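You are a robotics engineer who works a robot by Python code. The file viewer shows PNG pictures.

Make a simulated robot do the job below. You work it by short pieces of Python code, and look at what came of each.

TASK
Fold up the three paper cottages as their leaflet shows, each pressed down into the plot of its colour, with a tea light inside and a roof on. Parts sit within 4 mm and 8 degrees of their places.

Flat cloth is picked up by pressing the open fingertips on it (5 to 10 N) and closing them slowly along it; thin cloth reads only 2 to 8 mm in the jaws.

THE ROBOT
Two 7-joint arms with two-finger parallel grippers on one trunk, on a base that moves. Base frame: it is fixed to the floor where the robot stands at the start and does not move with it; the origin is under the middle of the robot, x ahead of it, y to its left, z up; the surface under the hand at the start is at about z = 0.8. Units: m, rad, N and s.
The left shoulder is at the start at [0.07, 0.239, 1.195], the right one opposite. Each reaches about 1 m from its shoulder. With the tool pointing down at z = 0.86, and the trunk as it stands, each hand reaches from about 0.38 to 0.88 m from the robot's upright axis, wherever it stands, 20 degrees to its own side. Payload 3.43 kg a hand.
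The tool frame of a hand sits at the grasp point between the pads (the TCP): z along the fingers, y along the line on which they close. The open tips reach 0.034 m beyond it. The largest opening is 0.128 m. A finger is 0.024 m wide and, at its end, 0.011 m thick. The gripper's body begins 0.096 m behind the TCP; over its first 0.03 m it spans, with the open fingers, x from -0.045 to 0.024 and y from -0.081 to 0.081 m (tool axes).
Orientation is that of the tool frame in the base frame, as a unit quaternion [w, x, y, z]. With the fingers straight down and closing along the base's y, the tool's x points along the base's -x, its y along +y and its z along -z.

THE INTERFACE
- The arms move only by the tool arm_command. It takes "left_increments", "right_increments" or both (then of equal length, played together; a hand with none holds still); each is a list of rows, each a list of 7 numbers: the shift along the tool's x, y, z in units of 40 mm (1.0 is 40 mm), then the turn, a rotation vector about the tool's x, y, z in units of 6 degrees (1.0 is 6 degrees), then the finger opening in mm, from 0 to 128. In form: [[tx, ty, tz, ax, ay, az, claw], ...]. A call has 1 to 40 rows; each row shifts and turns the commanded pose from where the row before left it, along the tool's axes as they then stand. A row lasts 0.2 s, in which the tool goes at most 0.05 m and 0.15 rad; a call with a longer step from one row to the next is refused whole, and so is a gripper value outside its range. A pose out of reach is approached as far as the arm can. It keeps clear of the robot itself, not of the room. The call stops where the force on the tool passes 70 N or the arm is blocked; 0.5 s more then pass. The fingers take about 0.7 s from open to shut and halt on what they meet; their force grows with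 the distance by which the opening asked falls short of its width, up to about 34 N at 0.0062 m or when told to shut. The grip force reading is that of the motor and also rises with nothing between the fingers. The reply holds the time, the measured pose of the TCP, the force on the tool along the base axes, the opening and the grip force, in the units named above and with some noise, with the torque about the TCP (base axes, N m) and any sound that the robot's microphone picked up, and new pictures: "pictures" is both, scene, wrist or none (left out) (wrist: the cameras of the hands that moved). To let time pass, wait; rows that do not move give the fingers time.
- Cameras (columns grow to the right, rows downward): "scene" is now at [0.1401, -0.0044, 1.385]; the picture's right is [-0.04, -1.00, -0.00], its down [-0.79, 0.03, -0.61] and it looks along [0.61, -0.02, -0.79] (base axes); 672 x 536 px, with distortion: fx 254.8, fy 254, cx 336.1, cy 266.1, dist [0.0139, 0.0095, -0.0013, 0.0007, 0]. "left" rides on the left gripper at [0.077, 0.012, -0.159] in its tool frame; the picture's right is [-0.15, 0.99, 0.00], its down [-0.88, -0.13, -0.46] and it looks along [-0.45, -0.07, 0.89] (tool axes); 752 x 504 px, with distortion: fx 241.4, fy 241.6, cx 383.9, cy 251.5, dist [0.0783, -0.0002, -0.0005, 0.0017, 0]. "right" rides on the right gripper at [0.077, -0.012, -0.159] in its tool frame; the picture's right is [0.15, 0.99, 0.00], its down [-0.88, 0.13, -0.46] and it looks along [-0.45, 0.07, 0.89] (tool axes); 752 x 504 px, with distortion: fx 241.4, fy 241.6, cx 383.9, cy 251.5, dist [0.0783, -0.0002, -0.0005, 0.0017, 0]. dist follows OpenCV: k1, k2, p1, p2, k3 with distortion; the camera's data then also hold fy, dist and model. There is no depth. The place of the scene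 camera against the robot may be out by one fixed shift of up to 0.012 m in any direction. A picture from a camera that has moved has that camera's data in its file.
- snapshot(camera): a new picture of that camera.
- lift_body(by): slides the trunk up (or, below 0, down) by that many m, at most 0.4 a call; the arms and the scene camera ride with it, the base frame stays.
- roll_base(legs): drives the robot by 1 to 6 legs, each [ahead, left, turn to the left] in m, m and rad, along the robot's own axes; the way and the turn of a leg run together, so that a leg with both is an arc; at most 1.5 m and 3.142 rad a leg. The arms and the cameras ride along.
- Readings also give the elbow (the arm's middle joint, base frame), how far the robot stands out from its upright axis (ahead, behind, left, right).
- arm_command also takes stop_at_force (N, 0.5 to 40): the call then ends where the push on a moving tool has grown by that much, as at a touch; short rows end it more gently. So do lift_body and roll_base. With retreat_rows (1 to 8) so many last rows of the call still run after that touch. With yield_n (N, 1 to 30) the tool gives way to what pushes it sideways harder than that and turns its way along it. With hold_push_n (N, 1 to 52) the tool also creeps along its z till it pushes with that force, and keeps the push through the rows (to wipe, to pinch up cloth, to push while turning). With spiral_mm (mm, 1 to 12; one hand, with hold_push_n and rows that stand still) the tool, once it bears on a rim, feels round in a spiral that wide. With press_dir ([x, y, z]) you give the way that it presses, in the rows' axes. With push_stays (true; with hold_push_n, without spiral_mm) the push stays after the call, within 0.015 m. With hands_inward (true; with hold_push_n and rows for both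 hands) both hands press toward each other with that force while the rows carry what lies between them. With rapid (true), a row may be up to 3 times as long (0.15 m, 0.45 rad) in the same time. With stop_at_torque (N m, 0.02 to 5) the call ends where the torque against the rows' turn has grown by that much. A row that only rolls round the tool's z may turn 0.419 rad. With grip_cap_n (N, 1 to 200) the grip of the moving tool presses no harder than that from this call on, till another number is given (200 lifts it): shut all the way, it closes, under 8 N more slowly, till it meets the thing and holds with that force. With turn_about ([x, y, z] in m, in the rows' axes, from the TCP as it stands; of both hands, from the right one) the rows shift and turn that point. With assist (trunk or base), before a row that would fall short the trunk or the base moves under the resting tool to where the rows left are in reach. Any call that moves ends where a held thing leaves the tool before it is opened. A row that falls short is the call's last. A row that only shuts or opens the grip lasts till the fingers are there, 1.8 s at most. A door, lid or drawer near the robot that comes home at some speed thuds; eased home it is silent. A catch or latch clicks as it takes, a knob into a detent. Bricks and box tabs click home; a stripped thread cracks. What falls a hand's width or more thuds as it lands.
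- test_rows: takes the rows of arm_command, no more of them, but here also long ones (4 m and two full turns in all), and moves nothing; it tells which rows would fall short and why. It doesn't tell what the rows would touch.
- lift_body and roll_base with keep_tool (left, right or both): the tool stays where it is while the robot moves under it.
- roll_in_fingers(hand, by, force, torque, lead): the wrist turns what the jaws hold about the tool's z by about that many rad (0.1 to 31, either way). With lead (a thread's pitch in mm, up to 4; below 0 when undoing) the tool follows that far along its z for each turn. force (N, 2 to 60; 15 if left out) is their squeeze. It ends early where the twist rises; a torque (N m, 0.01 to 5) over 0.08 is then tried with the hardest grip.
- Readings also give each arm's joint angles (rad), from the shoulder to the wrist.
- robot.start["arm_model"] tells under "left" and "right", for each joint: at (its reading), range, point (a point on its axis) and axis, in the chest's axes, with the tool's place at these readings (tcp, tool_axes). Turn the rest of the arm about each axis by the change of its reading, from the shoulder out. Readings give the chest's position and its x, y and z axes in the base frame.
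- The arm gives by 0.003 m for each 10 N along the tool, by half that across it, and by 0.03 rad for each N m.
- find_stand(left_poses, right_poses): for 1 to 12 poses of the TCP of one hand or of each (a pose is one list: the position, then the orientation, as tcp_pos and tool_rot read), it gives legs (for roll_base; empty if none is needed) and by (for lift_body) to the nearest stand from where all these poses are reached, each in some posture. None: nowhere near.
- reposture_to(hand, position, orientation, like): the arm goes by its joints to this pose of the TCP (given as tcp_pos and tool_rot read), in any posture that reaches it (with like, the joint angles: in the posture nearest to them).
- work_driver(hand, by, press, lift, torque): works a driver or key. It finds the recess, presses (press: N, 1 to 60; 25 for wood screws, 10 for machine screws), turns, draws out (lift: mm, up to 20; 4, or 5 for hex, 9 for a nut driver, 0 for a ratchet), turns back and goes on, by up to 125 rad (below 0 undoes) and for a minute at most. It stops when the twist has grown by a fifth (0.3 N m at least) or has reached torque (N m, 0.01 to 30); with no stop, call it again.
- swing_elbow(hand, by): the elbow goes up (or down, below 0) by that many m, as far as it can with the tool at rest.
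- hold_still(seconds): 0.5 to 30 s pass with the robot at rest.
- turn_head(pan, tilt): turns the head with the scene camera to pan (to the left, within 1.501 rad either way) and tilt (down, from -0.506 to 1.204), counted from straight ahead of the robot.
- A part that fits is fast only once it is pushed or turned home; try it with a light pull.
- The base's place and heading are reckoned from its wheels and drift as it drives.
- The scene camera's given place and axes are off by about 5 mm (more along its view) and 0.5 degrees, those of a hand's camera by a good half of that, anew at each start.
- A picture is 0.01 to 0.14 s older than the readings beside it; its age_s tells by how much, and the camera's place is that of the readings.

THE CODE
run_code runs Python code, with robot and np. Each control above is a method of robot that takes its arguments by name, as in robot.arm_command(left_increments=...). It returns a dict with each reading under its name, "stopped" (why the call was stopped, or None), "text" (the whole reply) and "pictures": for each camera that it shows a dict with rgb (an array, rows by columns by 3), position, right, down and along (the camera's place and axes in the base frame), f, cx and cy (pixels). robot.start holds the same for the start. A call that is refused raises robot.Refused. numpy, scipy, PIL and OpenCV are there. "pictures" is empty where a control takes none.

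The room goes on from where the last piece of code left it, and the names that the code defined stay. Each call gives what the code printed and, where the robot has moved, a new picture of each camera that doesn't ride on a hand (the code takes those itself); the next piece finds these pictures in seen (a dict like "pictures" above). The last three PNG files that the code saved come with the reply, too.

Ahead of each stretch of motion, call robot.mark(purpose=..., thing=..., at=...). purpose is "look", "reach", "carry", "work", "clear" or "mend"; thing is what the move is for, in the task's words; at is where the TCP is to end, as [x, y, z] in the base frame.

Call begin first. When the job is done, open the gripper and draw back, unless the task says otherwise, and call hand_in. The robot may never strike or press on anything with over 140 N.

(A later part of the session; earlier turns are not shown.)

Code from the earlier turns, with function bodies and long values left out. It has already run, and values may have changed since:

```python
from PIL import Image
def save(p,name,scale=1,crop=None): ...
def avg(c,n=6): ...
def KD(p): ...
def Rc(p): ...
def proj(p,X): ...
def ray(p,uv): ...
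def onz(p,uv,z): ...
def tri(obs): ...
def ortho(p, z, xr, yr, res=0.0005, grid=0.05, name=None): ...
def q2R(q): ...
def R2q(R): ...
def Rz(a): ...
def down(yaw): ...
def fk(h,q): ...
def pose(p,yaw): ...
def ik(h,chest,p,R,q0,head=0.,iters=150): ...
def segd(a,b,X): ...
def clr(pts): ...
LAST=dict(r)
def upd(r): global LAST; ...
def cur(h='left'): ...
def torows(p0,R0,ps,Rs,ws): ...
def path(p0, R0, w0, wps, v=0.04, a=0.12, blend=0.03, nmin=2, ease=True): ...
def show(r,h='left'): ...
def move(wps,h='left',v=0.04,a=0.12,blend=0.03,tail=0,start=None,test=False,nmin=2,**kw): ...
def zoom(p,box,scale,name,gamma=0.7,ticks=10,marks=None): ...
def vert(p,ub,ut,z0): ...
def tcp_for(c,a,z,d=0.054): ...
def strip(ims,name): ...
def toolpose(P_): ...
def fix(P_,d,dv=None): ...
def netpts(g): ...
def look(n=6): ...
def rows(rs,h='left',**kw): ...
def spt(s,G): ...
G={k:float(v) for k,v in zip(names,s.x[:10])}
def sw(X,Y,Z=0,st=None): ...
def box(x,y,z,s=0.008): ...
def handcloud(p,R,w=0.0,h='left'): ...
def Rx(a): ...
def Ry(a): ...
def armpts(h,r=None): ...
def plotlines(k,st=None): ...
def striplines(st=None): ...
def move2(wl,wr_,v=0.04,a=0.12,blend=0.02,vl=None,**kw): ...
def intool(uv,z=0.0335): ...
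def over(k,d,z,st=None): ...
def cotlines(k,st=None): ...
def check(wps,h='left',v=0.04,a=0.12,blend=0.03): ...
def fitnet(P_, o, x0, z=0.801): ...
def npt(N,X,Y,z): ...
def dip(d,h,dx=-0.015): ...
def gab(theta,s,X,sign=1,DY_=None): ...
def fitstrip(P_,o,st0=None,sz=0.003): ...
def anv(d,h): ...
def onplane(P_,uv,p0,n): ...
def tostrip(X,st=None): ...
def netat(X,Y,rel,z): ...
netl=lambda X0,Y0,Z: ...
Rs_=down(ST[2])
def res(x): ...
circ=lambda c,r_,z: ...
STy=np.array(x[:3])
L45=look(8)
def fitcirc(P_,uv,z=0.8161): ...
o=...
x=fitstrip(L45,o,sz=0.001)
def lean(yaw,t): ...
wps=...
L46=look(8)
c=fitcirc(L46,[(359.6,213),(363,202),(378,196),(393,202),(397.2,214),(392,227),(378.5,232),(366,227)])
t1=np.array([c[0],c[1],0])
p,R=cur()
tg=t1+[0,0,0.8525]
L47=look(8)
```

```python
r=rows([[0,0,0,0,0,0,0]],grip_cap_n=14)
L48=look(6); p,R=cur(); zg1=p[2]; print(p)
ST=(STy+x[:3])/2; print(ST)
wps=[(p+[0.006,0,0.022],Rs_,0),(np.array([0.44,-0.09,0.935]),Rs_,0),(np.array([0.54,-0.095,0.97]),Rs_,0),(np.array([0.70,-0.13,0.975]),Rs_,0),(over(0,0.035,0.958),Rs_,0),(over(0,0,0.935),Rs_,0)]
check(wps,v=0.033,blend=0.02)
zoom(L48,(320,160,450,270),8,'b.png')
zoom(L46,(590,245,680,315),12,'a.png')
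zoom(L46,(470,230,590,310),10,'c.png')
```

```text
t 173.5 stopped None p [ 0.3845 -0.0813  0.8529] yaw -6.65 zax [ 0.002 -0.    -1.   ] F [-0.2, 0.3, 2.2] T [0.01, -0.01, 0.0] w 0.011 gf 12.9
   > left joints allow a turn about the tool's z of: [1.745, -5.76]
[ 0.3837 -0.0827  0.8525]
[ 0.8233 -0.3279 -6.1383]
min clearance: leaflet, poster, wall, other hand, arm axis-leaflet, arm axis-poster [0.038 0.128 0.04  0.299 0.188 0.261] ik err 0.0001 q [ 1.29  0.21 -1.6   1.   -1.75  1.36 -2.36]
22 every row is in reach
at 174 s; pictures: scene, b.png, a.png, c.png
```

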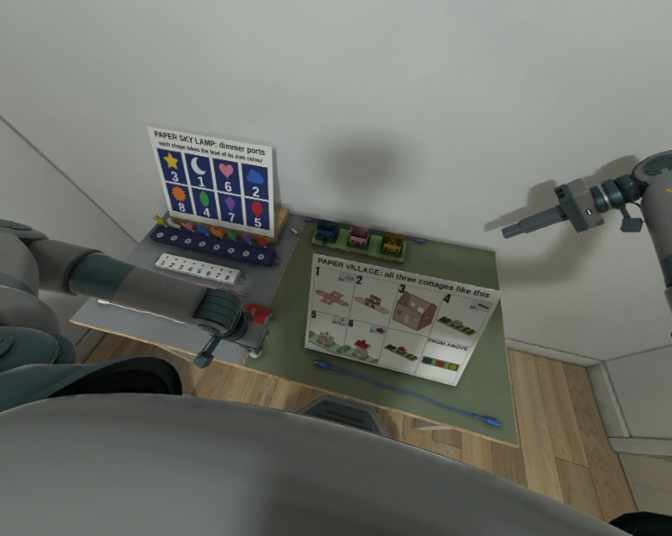

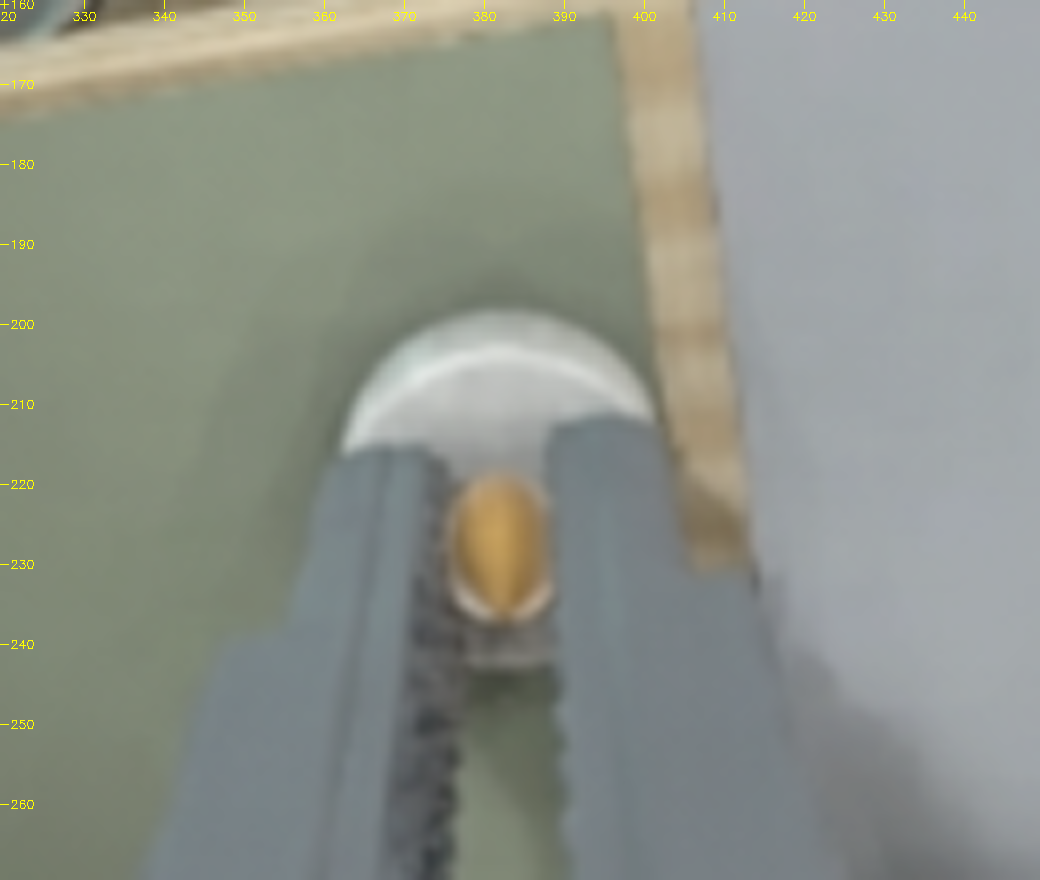

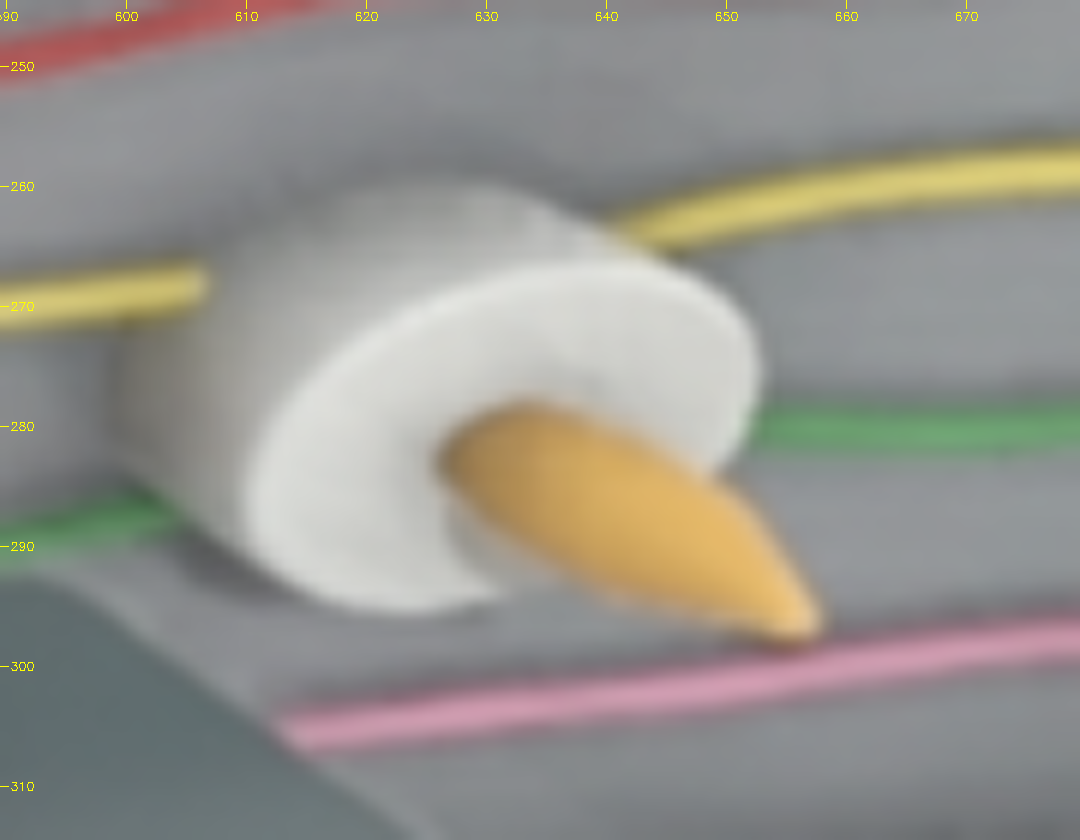

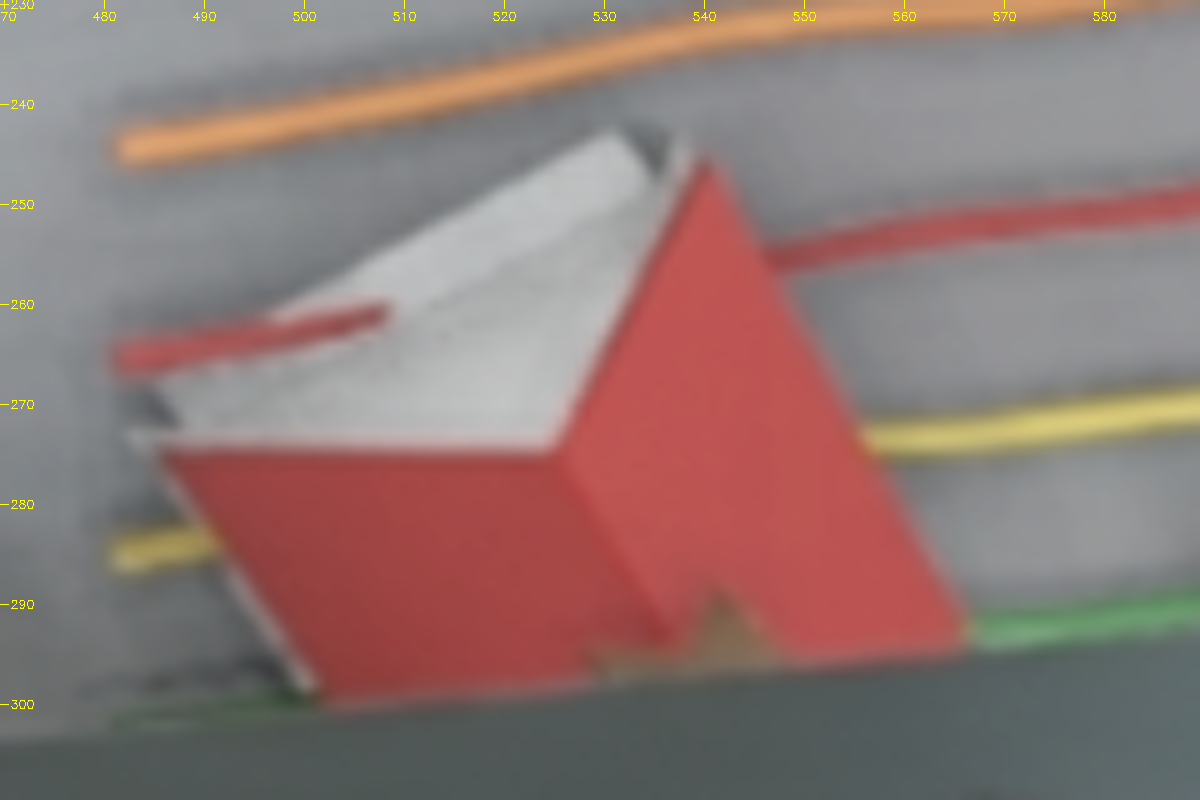

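```python
e=intool([(382.3,203.3),(382.3,243)],0.0364).mean(0); print(e)
robot.mark(purpose='carry',thing='tea light',at=list(map(float,over(0,0,0.865))))
r=move(wps,v=0.033,blend=0.02,tail=1)
L49=look(8); p,R=cur(); print(p,tostrip(p))
zoom(L49,(200,120,560,300),4,'a.png',marks=striplines())
zoom(L49,(320,140,450,270),8,'b.png')
zoom(L49,(430,110,600,250),7,'c.png')
```

```text
[0.0019 0.0001 0.0364]
t 179.1 stopped None p [ 0.8235 -0.329   0.9361] yaw -6.65 zax [ 0.004 -0.002 -1.   ] F [-1.0, -0.5, 0.2] T [-0.03, 0.02, -0.01] w 0.011 gf 12.6
   > left joints allow a turn about the tool's z of: [0.524, -5.411]
[ 0.8244 -0.3295  0.9372] [ 0.0012 -0.0015  0.125 ]
at 179 s; pictures: scene, a.png, b.png, c.png
```

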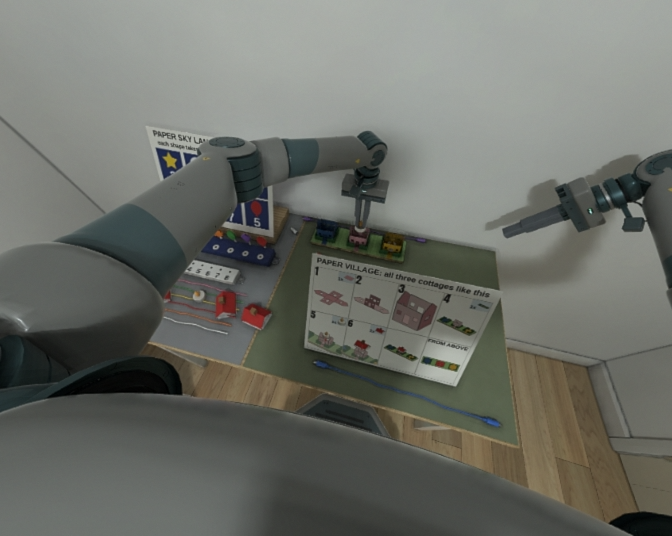

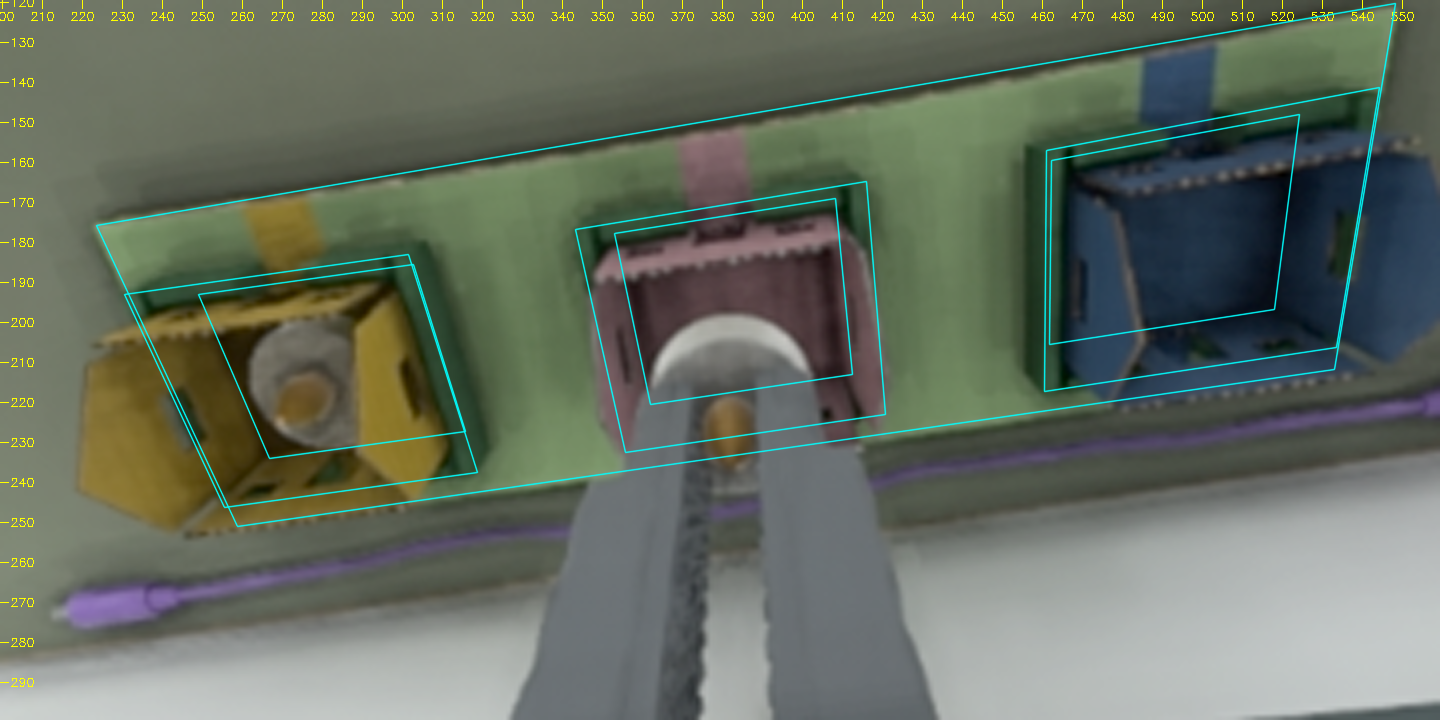

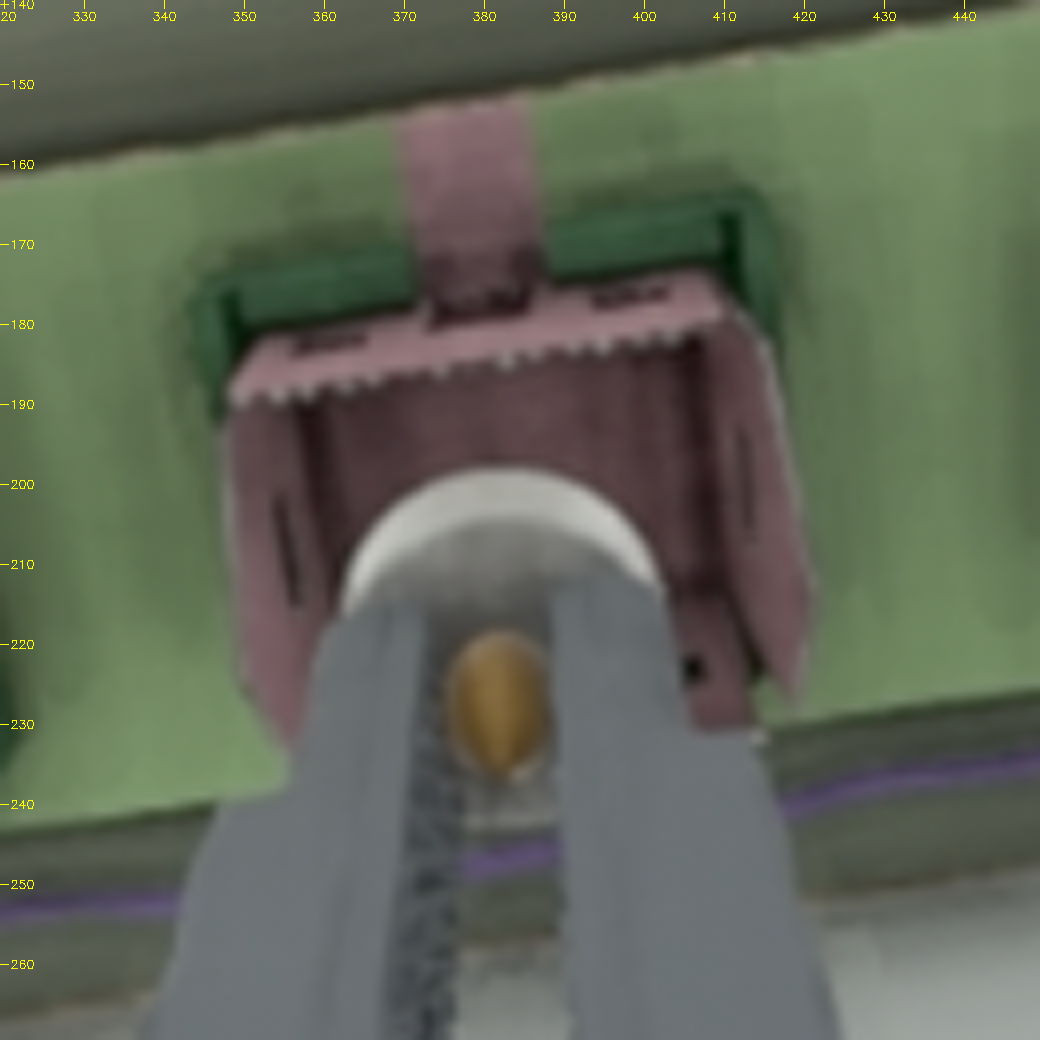

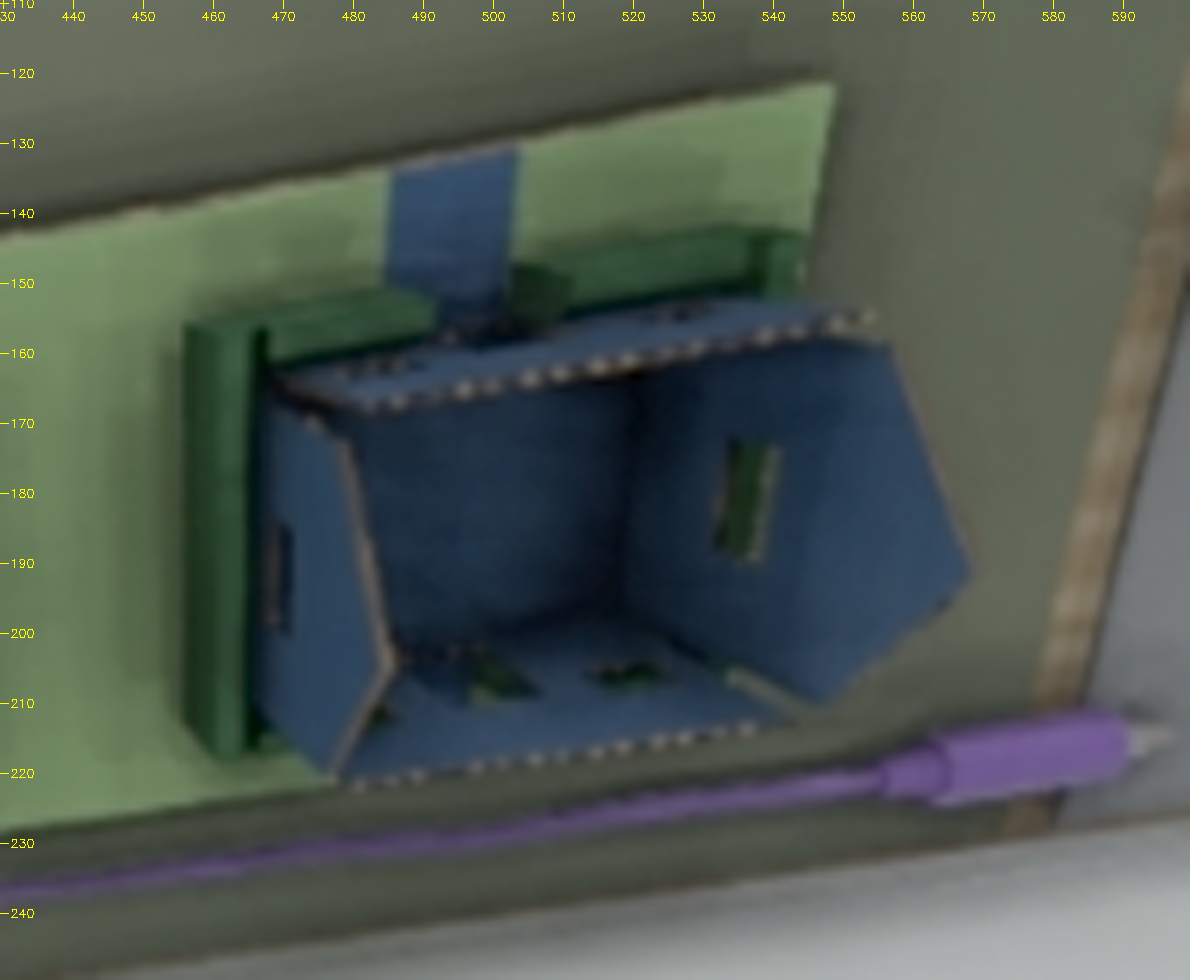

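```python
o={'-SX,-SY,0':(223,176.5),'-SX,SY,0':(548.7,121),'-SX,-g,0':(369,154.3),'-SX,g,0':(385.5,151.7),'-ox,-oy,H':(343.3,176.5),'-ox,oy,H':(415.3,165),'-SX,P-g,0':(485.3,133.5),'-SX,P+g,0':(503.5,130.3),'-ox,P-oy,0':(455.7,156),'ox,P-oy,H':(461,218),'-SX,-P-g,0':(259.7,170.7),'-SX,-P+g,0':(275.7,168)}
x=fitstrip(L49,o,sz=0.001); STp=np.array(x[:3]); print(tostrip(cur()[0],STp))
tg=sw(0.0019,0,0,STp); tg[2]=0.8640
a_=tg.copy(); a_[2]=0.915; c_=tg.copy(); c_[2]=0.871
r=move([(a_,Rs_,0),(c_,Rs_,0)],v=0.012,blend=0.005)
r=move([(tg,Rs_,0)],v=0.002,tail=3,stop_at_force=3)
L50=look(8); p,R=cur(); print(p,tostrip(p,STp))
zoom(L50,(300,140,470,300),6,'a.png')
```

```text
strip [ 0.8233 -0.3282 -6.3057  0.0008] cost 5.0 25
[ 0.0013 -0.0011  0.125 ]
t 181.0 stopped None p [ 0.8233 -0.3269  0.8707] yaw -6.65 zax [-0.002 -0.002 -1.   ] F [0.7, 0.0, -0.1] T [0.01, 0.0, 0.0] w 0.011 gf 13.2
   > left joints allow a turn about the tool's z of: [0.524, -5.585]
t 183.1 stopped stopped in row 8 (left hand): the force on the tool changed by as much as was asked; the commanded pose now lies on the row's line, as far along as the tool got p [ 0.8253 -0.3275  0.8667] yaw -6.65 zax [-0.002 -0.002 -1.   ] F [-0.9, 0.2, 0.2] T [0.03, -0.02, 0.01] w 0.011 gf 13.6
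   > left joints allow a turn about the tool's z of: [0.524, -5.585]
   > stopped in row 8 (left hand): the force on the tool changed by as much as was asked; the commanded pose now lies on the row's line, as far along as the tool got
[ 0.8258 -0.3278  0.8668] [0.0025 0.0007 0.0546]
at 183 s; pictures: scene, a.png
```

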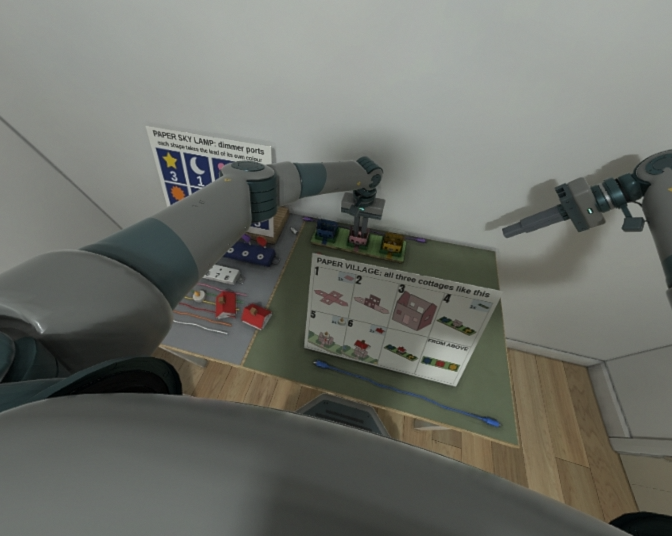

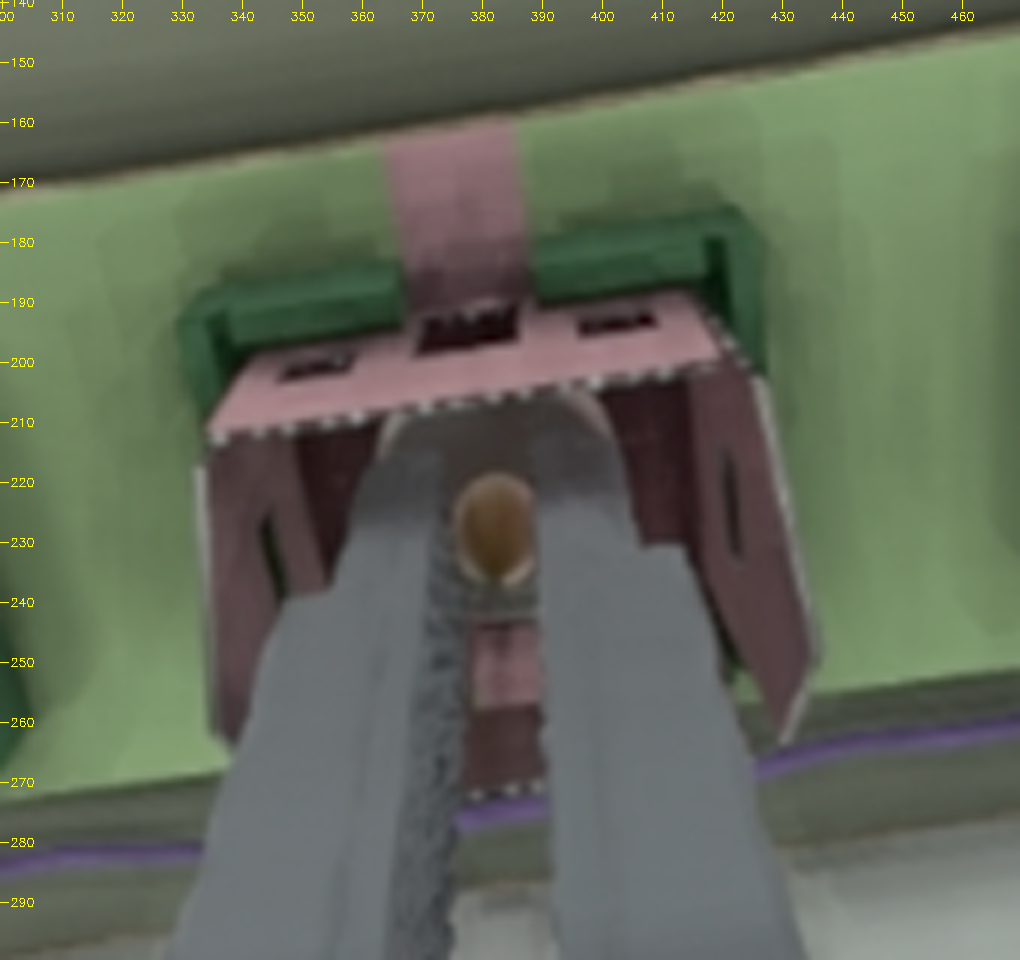

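```python
p,R=cur()
robot.mark(purpose='clear',thing='tea light',at=list(map(float,p+[0,0,0.075])))
r=rows([[0,0,0,0,0,0,19]],grip_cap_n=200)
r=rows([[0,0,-d/0.04,0,0,0,19] for d in (0.004,0.009,0.014,0.018,0.018,0.012)])
L51=look(8); p,R=cur(); print(p)
zoom(L51,(320,140,450,270),8,'a.png')
c=fitcirc(L46,[(610,285),(613,277),(622,270),(638,266.3),(648,268),(652.7,275),(651,282),(630,294.5),(622,295.7),(613,292)])
t3=np.array([c[0],c[1],0])
wps=[(np.array([0.775,-0.25,0.968]),Rs_,22),(np.array([0.68,-0.10,0.975]),Rs_,24),(np.array([0.545,0.125,0.955]),Rs_,28),(t3+[0,0,0.915],Rs_,28),(t3+[0,0,0.885],Rs_,28)]
check(wps+[(t3+[0,0,0.8525],Rs_,24)],v=0.036,blend=0.02)
```

```text
t 183.6 stopped None p [ 0.8254 -0.3277  0.8657] yaw -6.77 zax [ 0.  0. -1.] F [-0.3, -0.6, 0.0] T [-0.02, 0.01, 0.01] w 0.0191 gf 0.1
   > left joints allow a turn about the tool's z of: [0.524, -5.585]
t 185.4 stopped None p [ 0.8262 -0.3272  0.9405] yaw -6.65 zax [ 0.  0. -1.] F [0.3, 1.0, -0.4] T [-0.01, 0.02, -0.01] w 0.0191 gf 0.1
   > left joints allow a turn about the tool's z of: [0.524, -5.411]
[ 0.8268 -0.3282  0.9399]
circle [0.5202 0.1486 0.0181] 0.0006
min clearance: leaflet, poster, wall, other hand, arm axis-leaflet, arm axis-poster [0.092 0.124 0.039 0.306 0.204 0.258] ik err 0.0 q [ 1.04  1.41 -1.79  1.88 -1.94  0.91 -2.55]
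21 every row is in reach
at 185 s; pictures: scene, a.png
```

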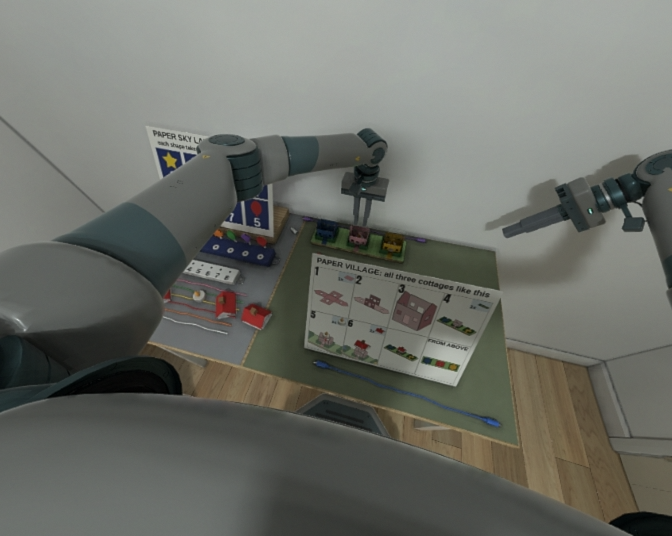

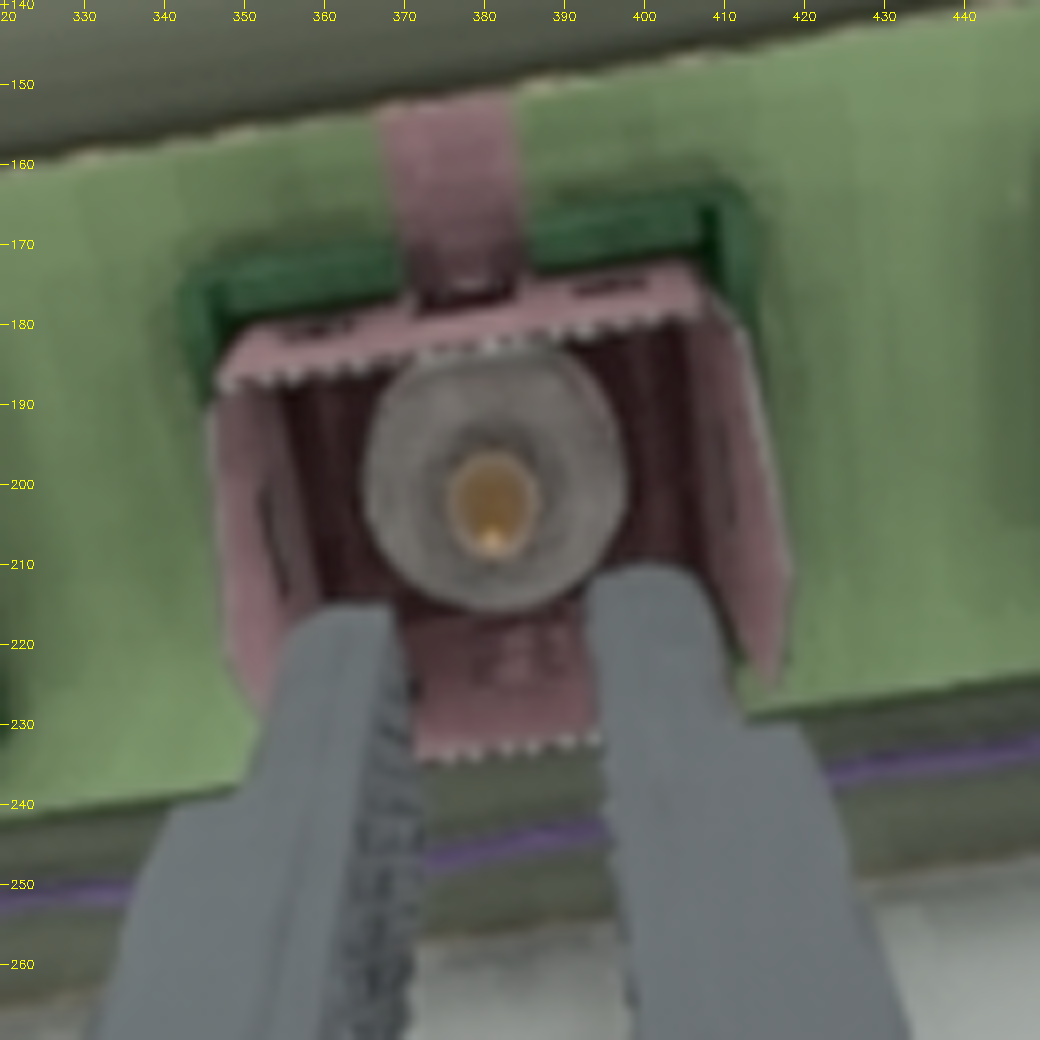

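```python
o={'-SX,-g,0':(367,153.5),'-SX,g,0':(383.3,151),'-ox,-oy,H':(341.7,175.3),'-ox,oy,H':(413.3,164.3)}
x=fitstrip(L51,o,sz=0.001)
c=fitcirc(L51,[(365,200),(367.5,190),(395,190),(398,200),(393,211),(381,216),(369,210.5)],G['zs']+x[3]+0.0013+0.015)
print('tea light offset',tostrip([c[0],c[1],0],x[:3])[:2])
robot.mark(purpose='reach',thing='tea light',at=list(map(float,t3+[0,0,0.8525])))
r=move(wps,v=0.036,blend=0.02,tail=1)
L52=look(8); print(cur()[0])
Image.fromarray(L52['rgb']).save('a.png')
zoom(L52,(320,150,450,260),8,'b.png',marks=[circ(t3,0.0177,0.8161)])
```

```text
strip [ 0.8239 -0.3288 -6.5424 -0.0003] cost 0.5 9
circle [ 0.8248 -0.3293  0.0185] 0.0003
tea light offset [ 0.0009 -0.0003]
t 190.7 stopped None p [0.5202 0.1495 0.8852] yaw -6.65 zax [-0.    -0.008 -1.   ] F [0.1, -0.3, 0.7] T [0.02, 0.02, -0.02] w 0.0269 gf 0.1
   > left joints allow a turn about the tool's z of: [0.349, -5.585]
[0.521  0.1493 0.8851]
at 191 s; pictures: scene, a.png, b.png
```

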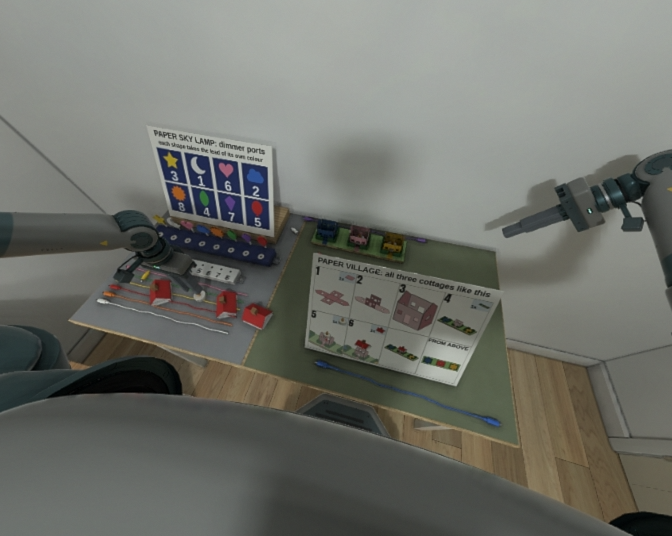

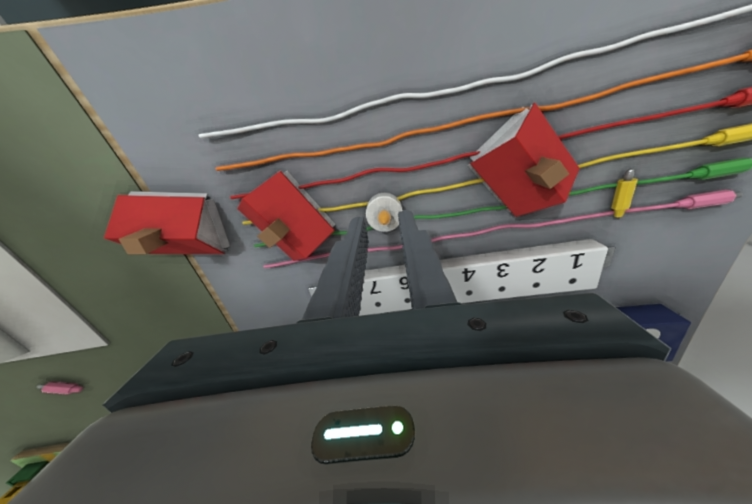

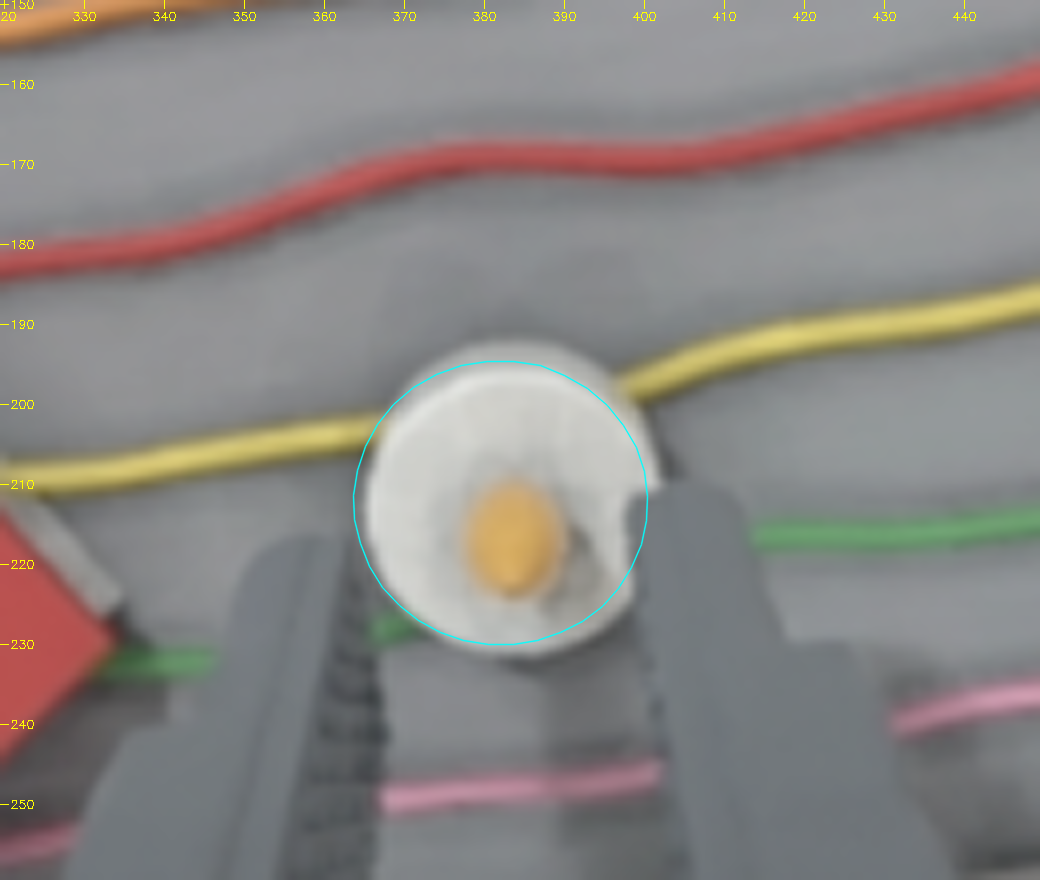

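```python
c=fitcirc(L52,[(365.2,213),(369,202),(383.5,196),(398,202),(402,212),(397,226.5),(384,231.7),(370,226)])
t3=np.array([c[0],c[1],0])
r=move([(t3+[0,0,0.8525],Rs_,22)],v=0.01,tail=1)
r=rows([[0,0,0,0,0,0,0]],grip_cap_n=14)
L53=look(6); p,R=cur(); print(p)
zoom(L53,(320,160,450,270),8,'b.png')
zoom(L52,(225,160,350,275),9,'a.png')
zoom(L52,(460,95,590,225),8,'c.png')
```

```text
circle [0.522  0.1496 0.018 ] 0.0003
t 192.5 stopped None p [0.5213 0.1503 0.8519] yaw -6.88 zax [ 0.     0.002 -1.   ] F [0.2, 0.2, 0.1] T [-0.03, 0.0, 0.02] w 0.0228 gf 0.0
   > left joints allow a turn about the tool's z of: [0.349, -5.585]
t 193.6 stopped None p [0.5211 0.1501 0.8518] yaw -6.88 zax [ 0.002  0.002 -1.   ] F [-0.7, -0.4, 0.9] T [-0.01, 0.01, 0.03] w 0.0114 gf 12.1
   > left joints allow a turn about the tool's z of: [0.349, -5.585]
[0.5212 0.1476 0.8516]
at 194 s; pictures: scene, b.png, a.png, c.png
```

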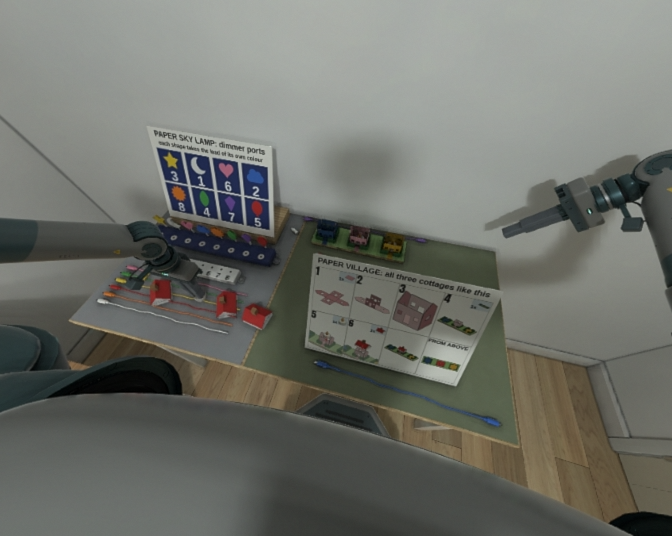

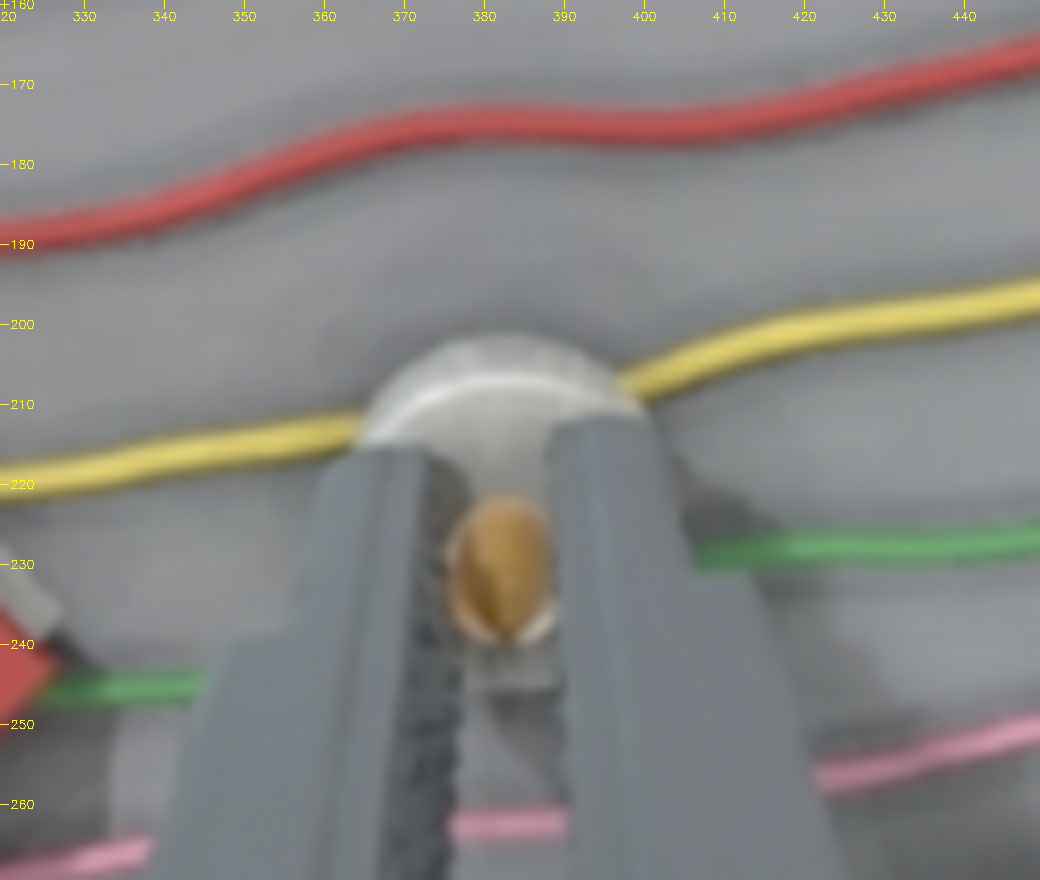

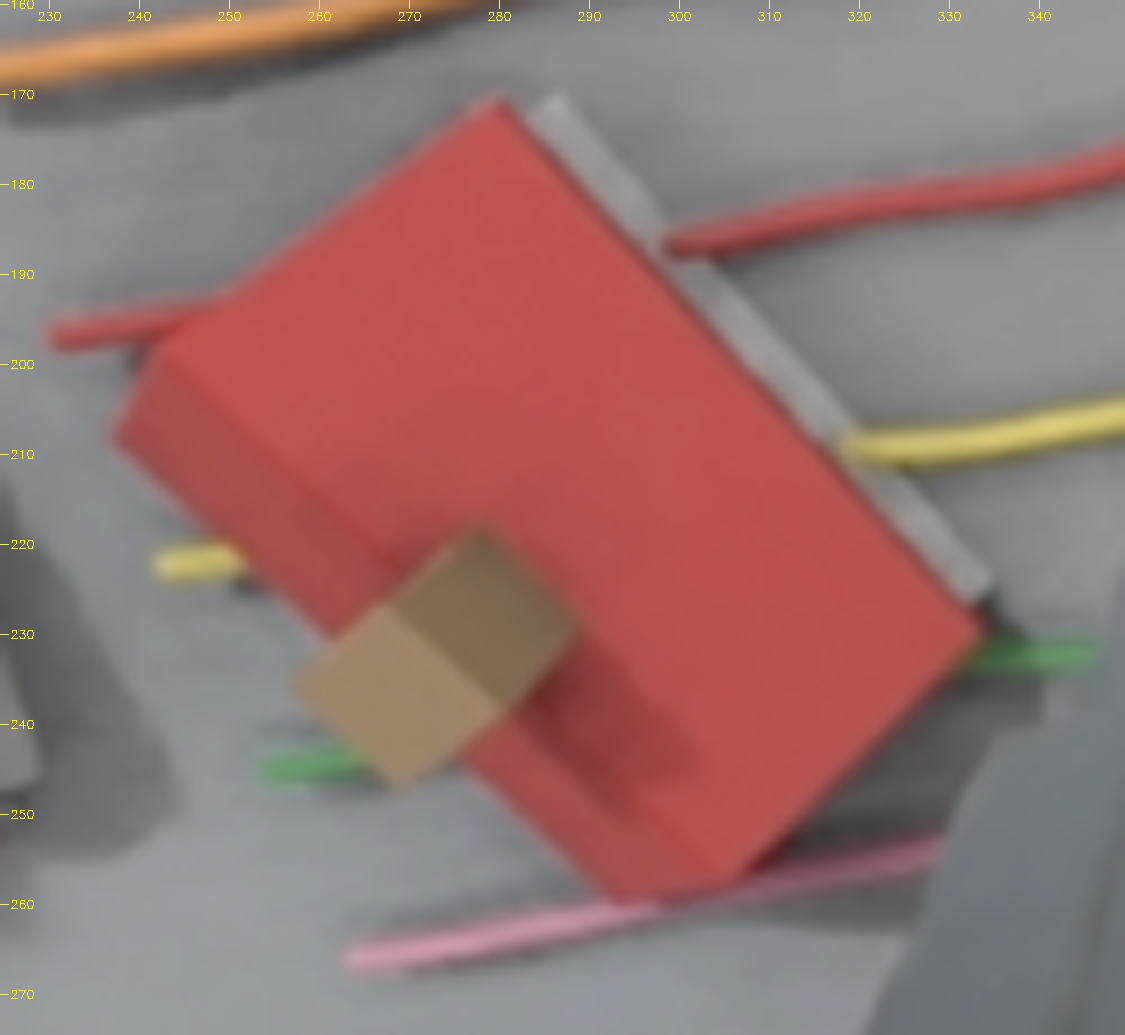

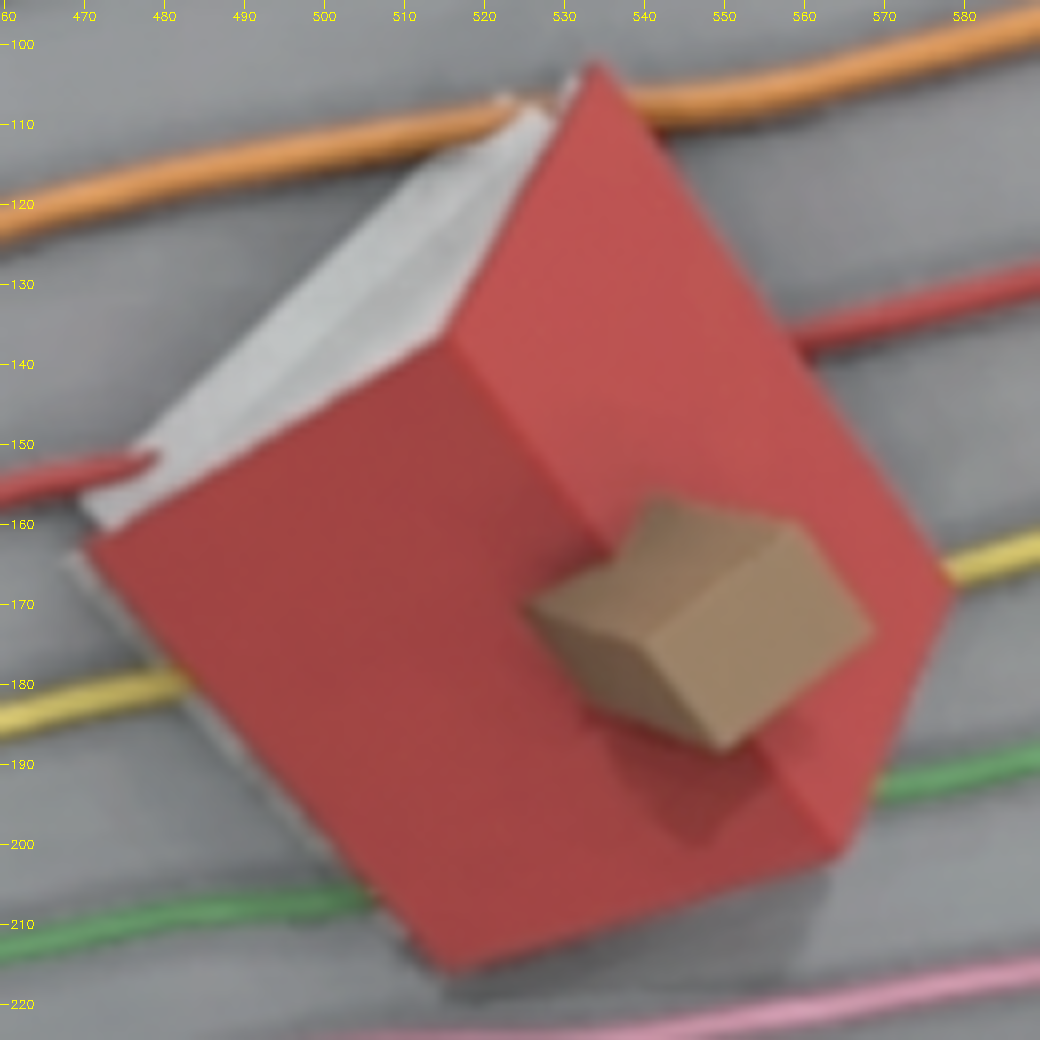

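```python
e=intool([(382.3,206.2),(382.3,245.6)],0.0357).mean(0); print(e)
ST=(STp+ST)/2
wps=[(p+[0,0,0.04],Rs_,0),(np.array([0.555,0.10,0.955]),Rs_,0),(np.array([0.68,-0.10,0.972]),Rs_,0),(over(1,0.035,0.958),Rs_,0),(over(1,0,0.935),Rs_,0)]
check(wps,v=0.033,blend=0.02)
robot.mark(purpose='carry',thing='tea light',at=list(map(float,over(1,0,0.865))))
r=move(wps,v=0.033,blend=0.02,tail=1)
L54=look(8); p,R=cur(); print(p,tostrip(p))
zoom(L54,(120,120,480,300),4,'a.png',marks=striplines())
zoom(L54,(320,130,450,260),8,'b.png')
```

```text
[-0.0003 -0.0002  0.0357]
min clearance: leaflet, poster, wall, other hand, arm axis-leaflet, arm axis-poster [0.092 0.092 0.038 0.42  0.224 0.202] ik err 0.0001 q [ 1.29  0.42 -1.58  1.09 -1.74  1.35 -2.48]
20 every row is in reach
t 198.8 stopped None p [ 0.8365 -0.208   0.9371] yaw -6.54 zax [ 0.004 -0.004 -1.   ] F [-1.0, 0.4, -0.2] T [-0.02, -0.02, 0.01] w 0.0114 gf 12.6
   > left joints allow a turn about the tool's z of: [0.524, -5.585]
[ 0.8371 -0.2081  0.9365] [0.0007 0.1207 0.1243]
at 199 s; pictures: scene, a.png, b.png
```

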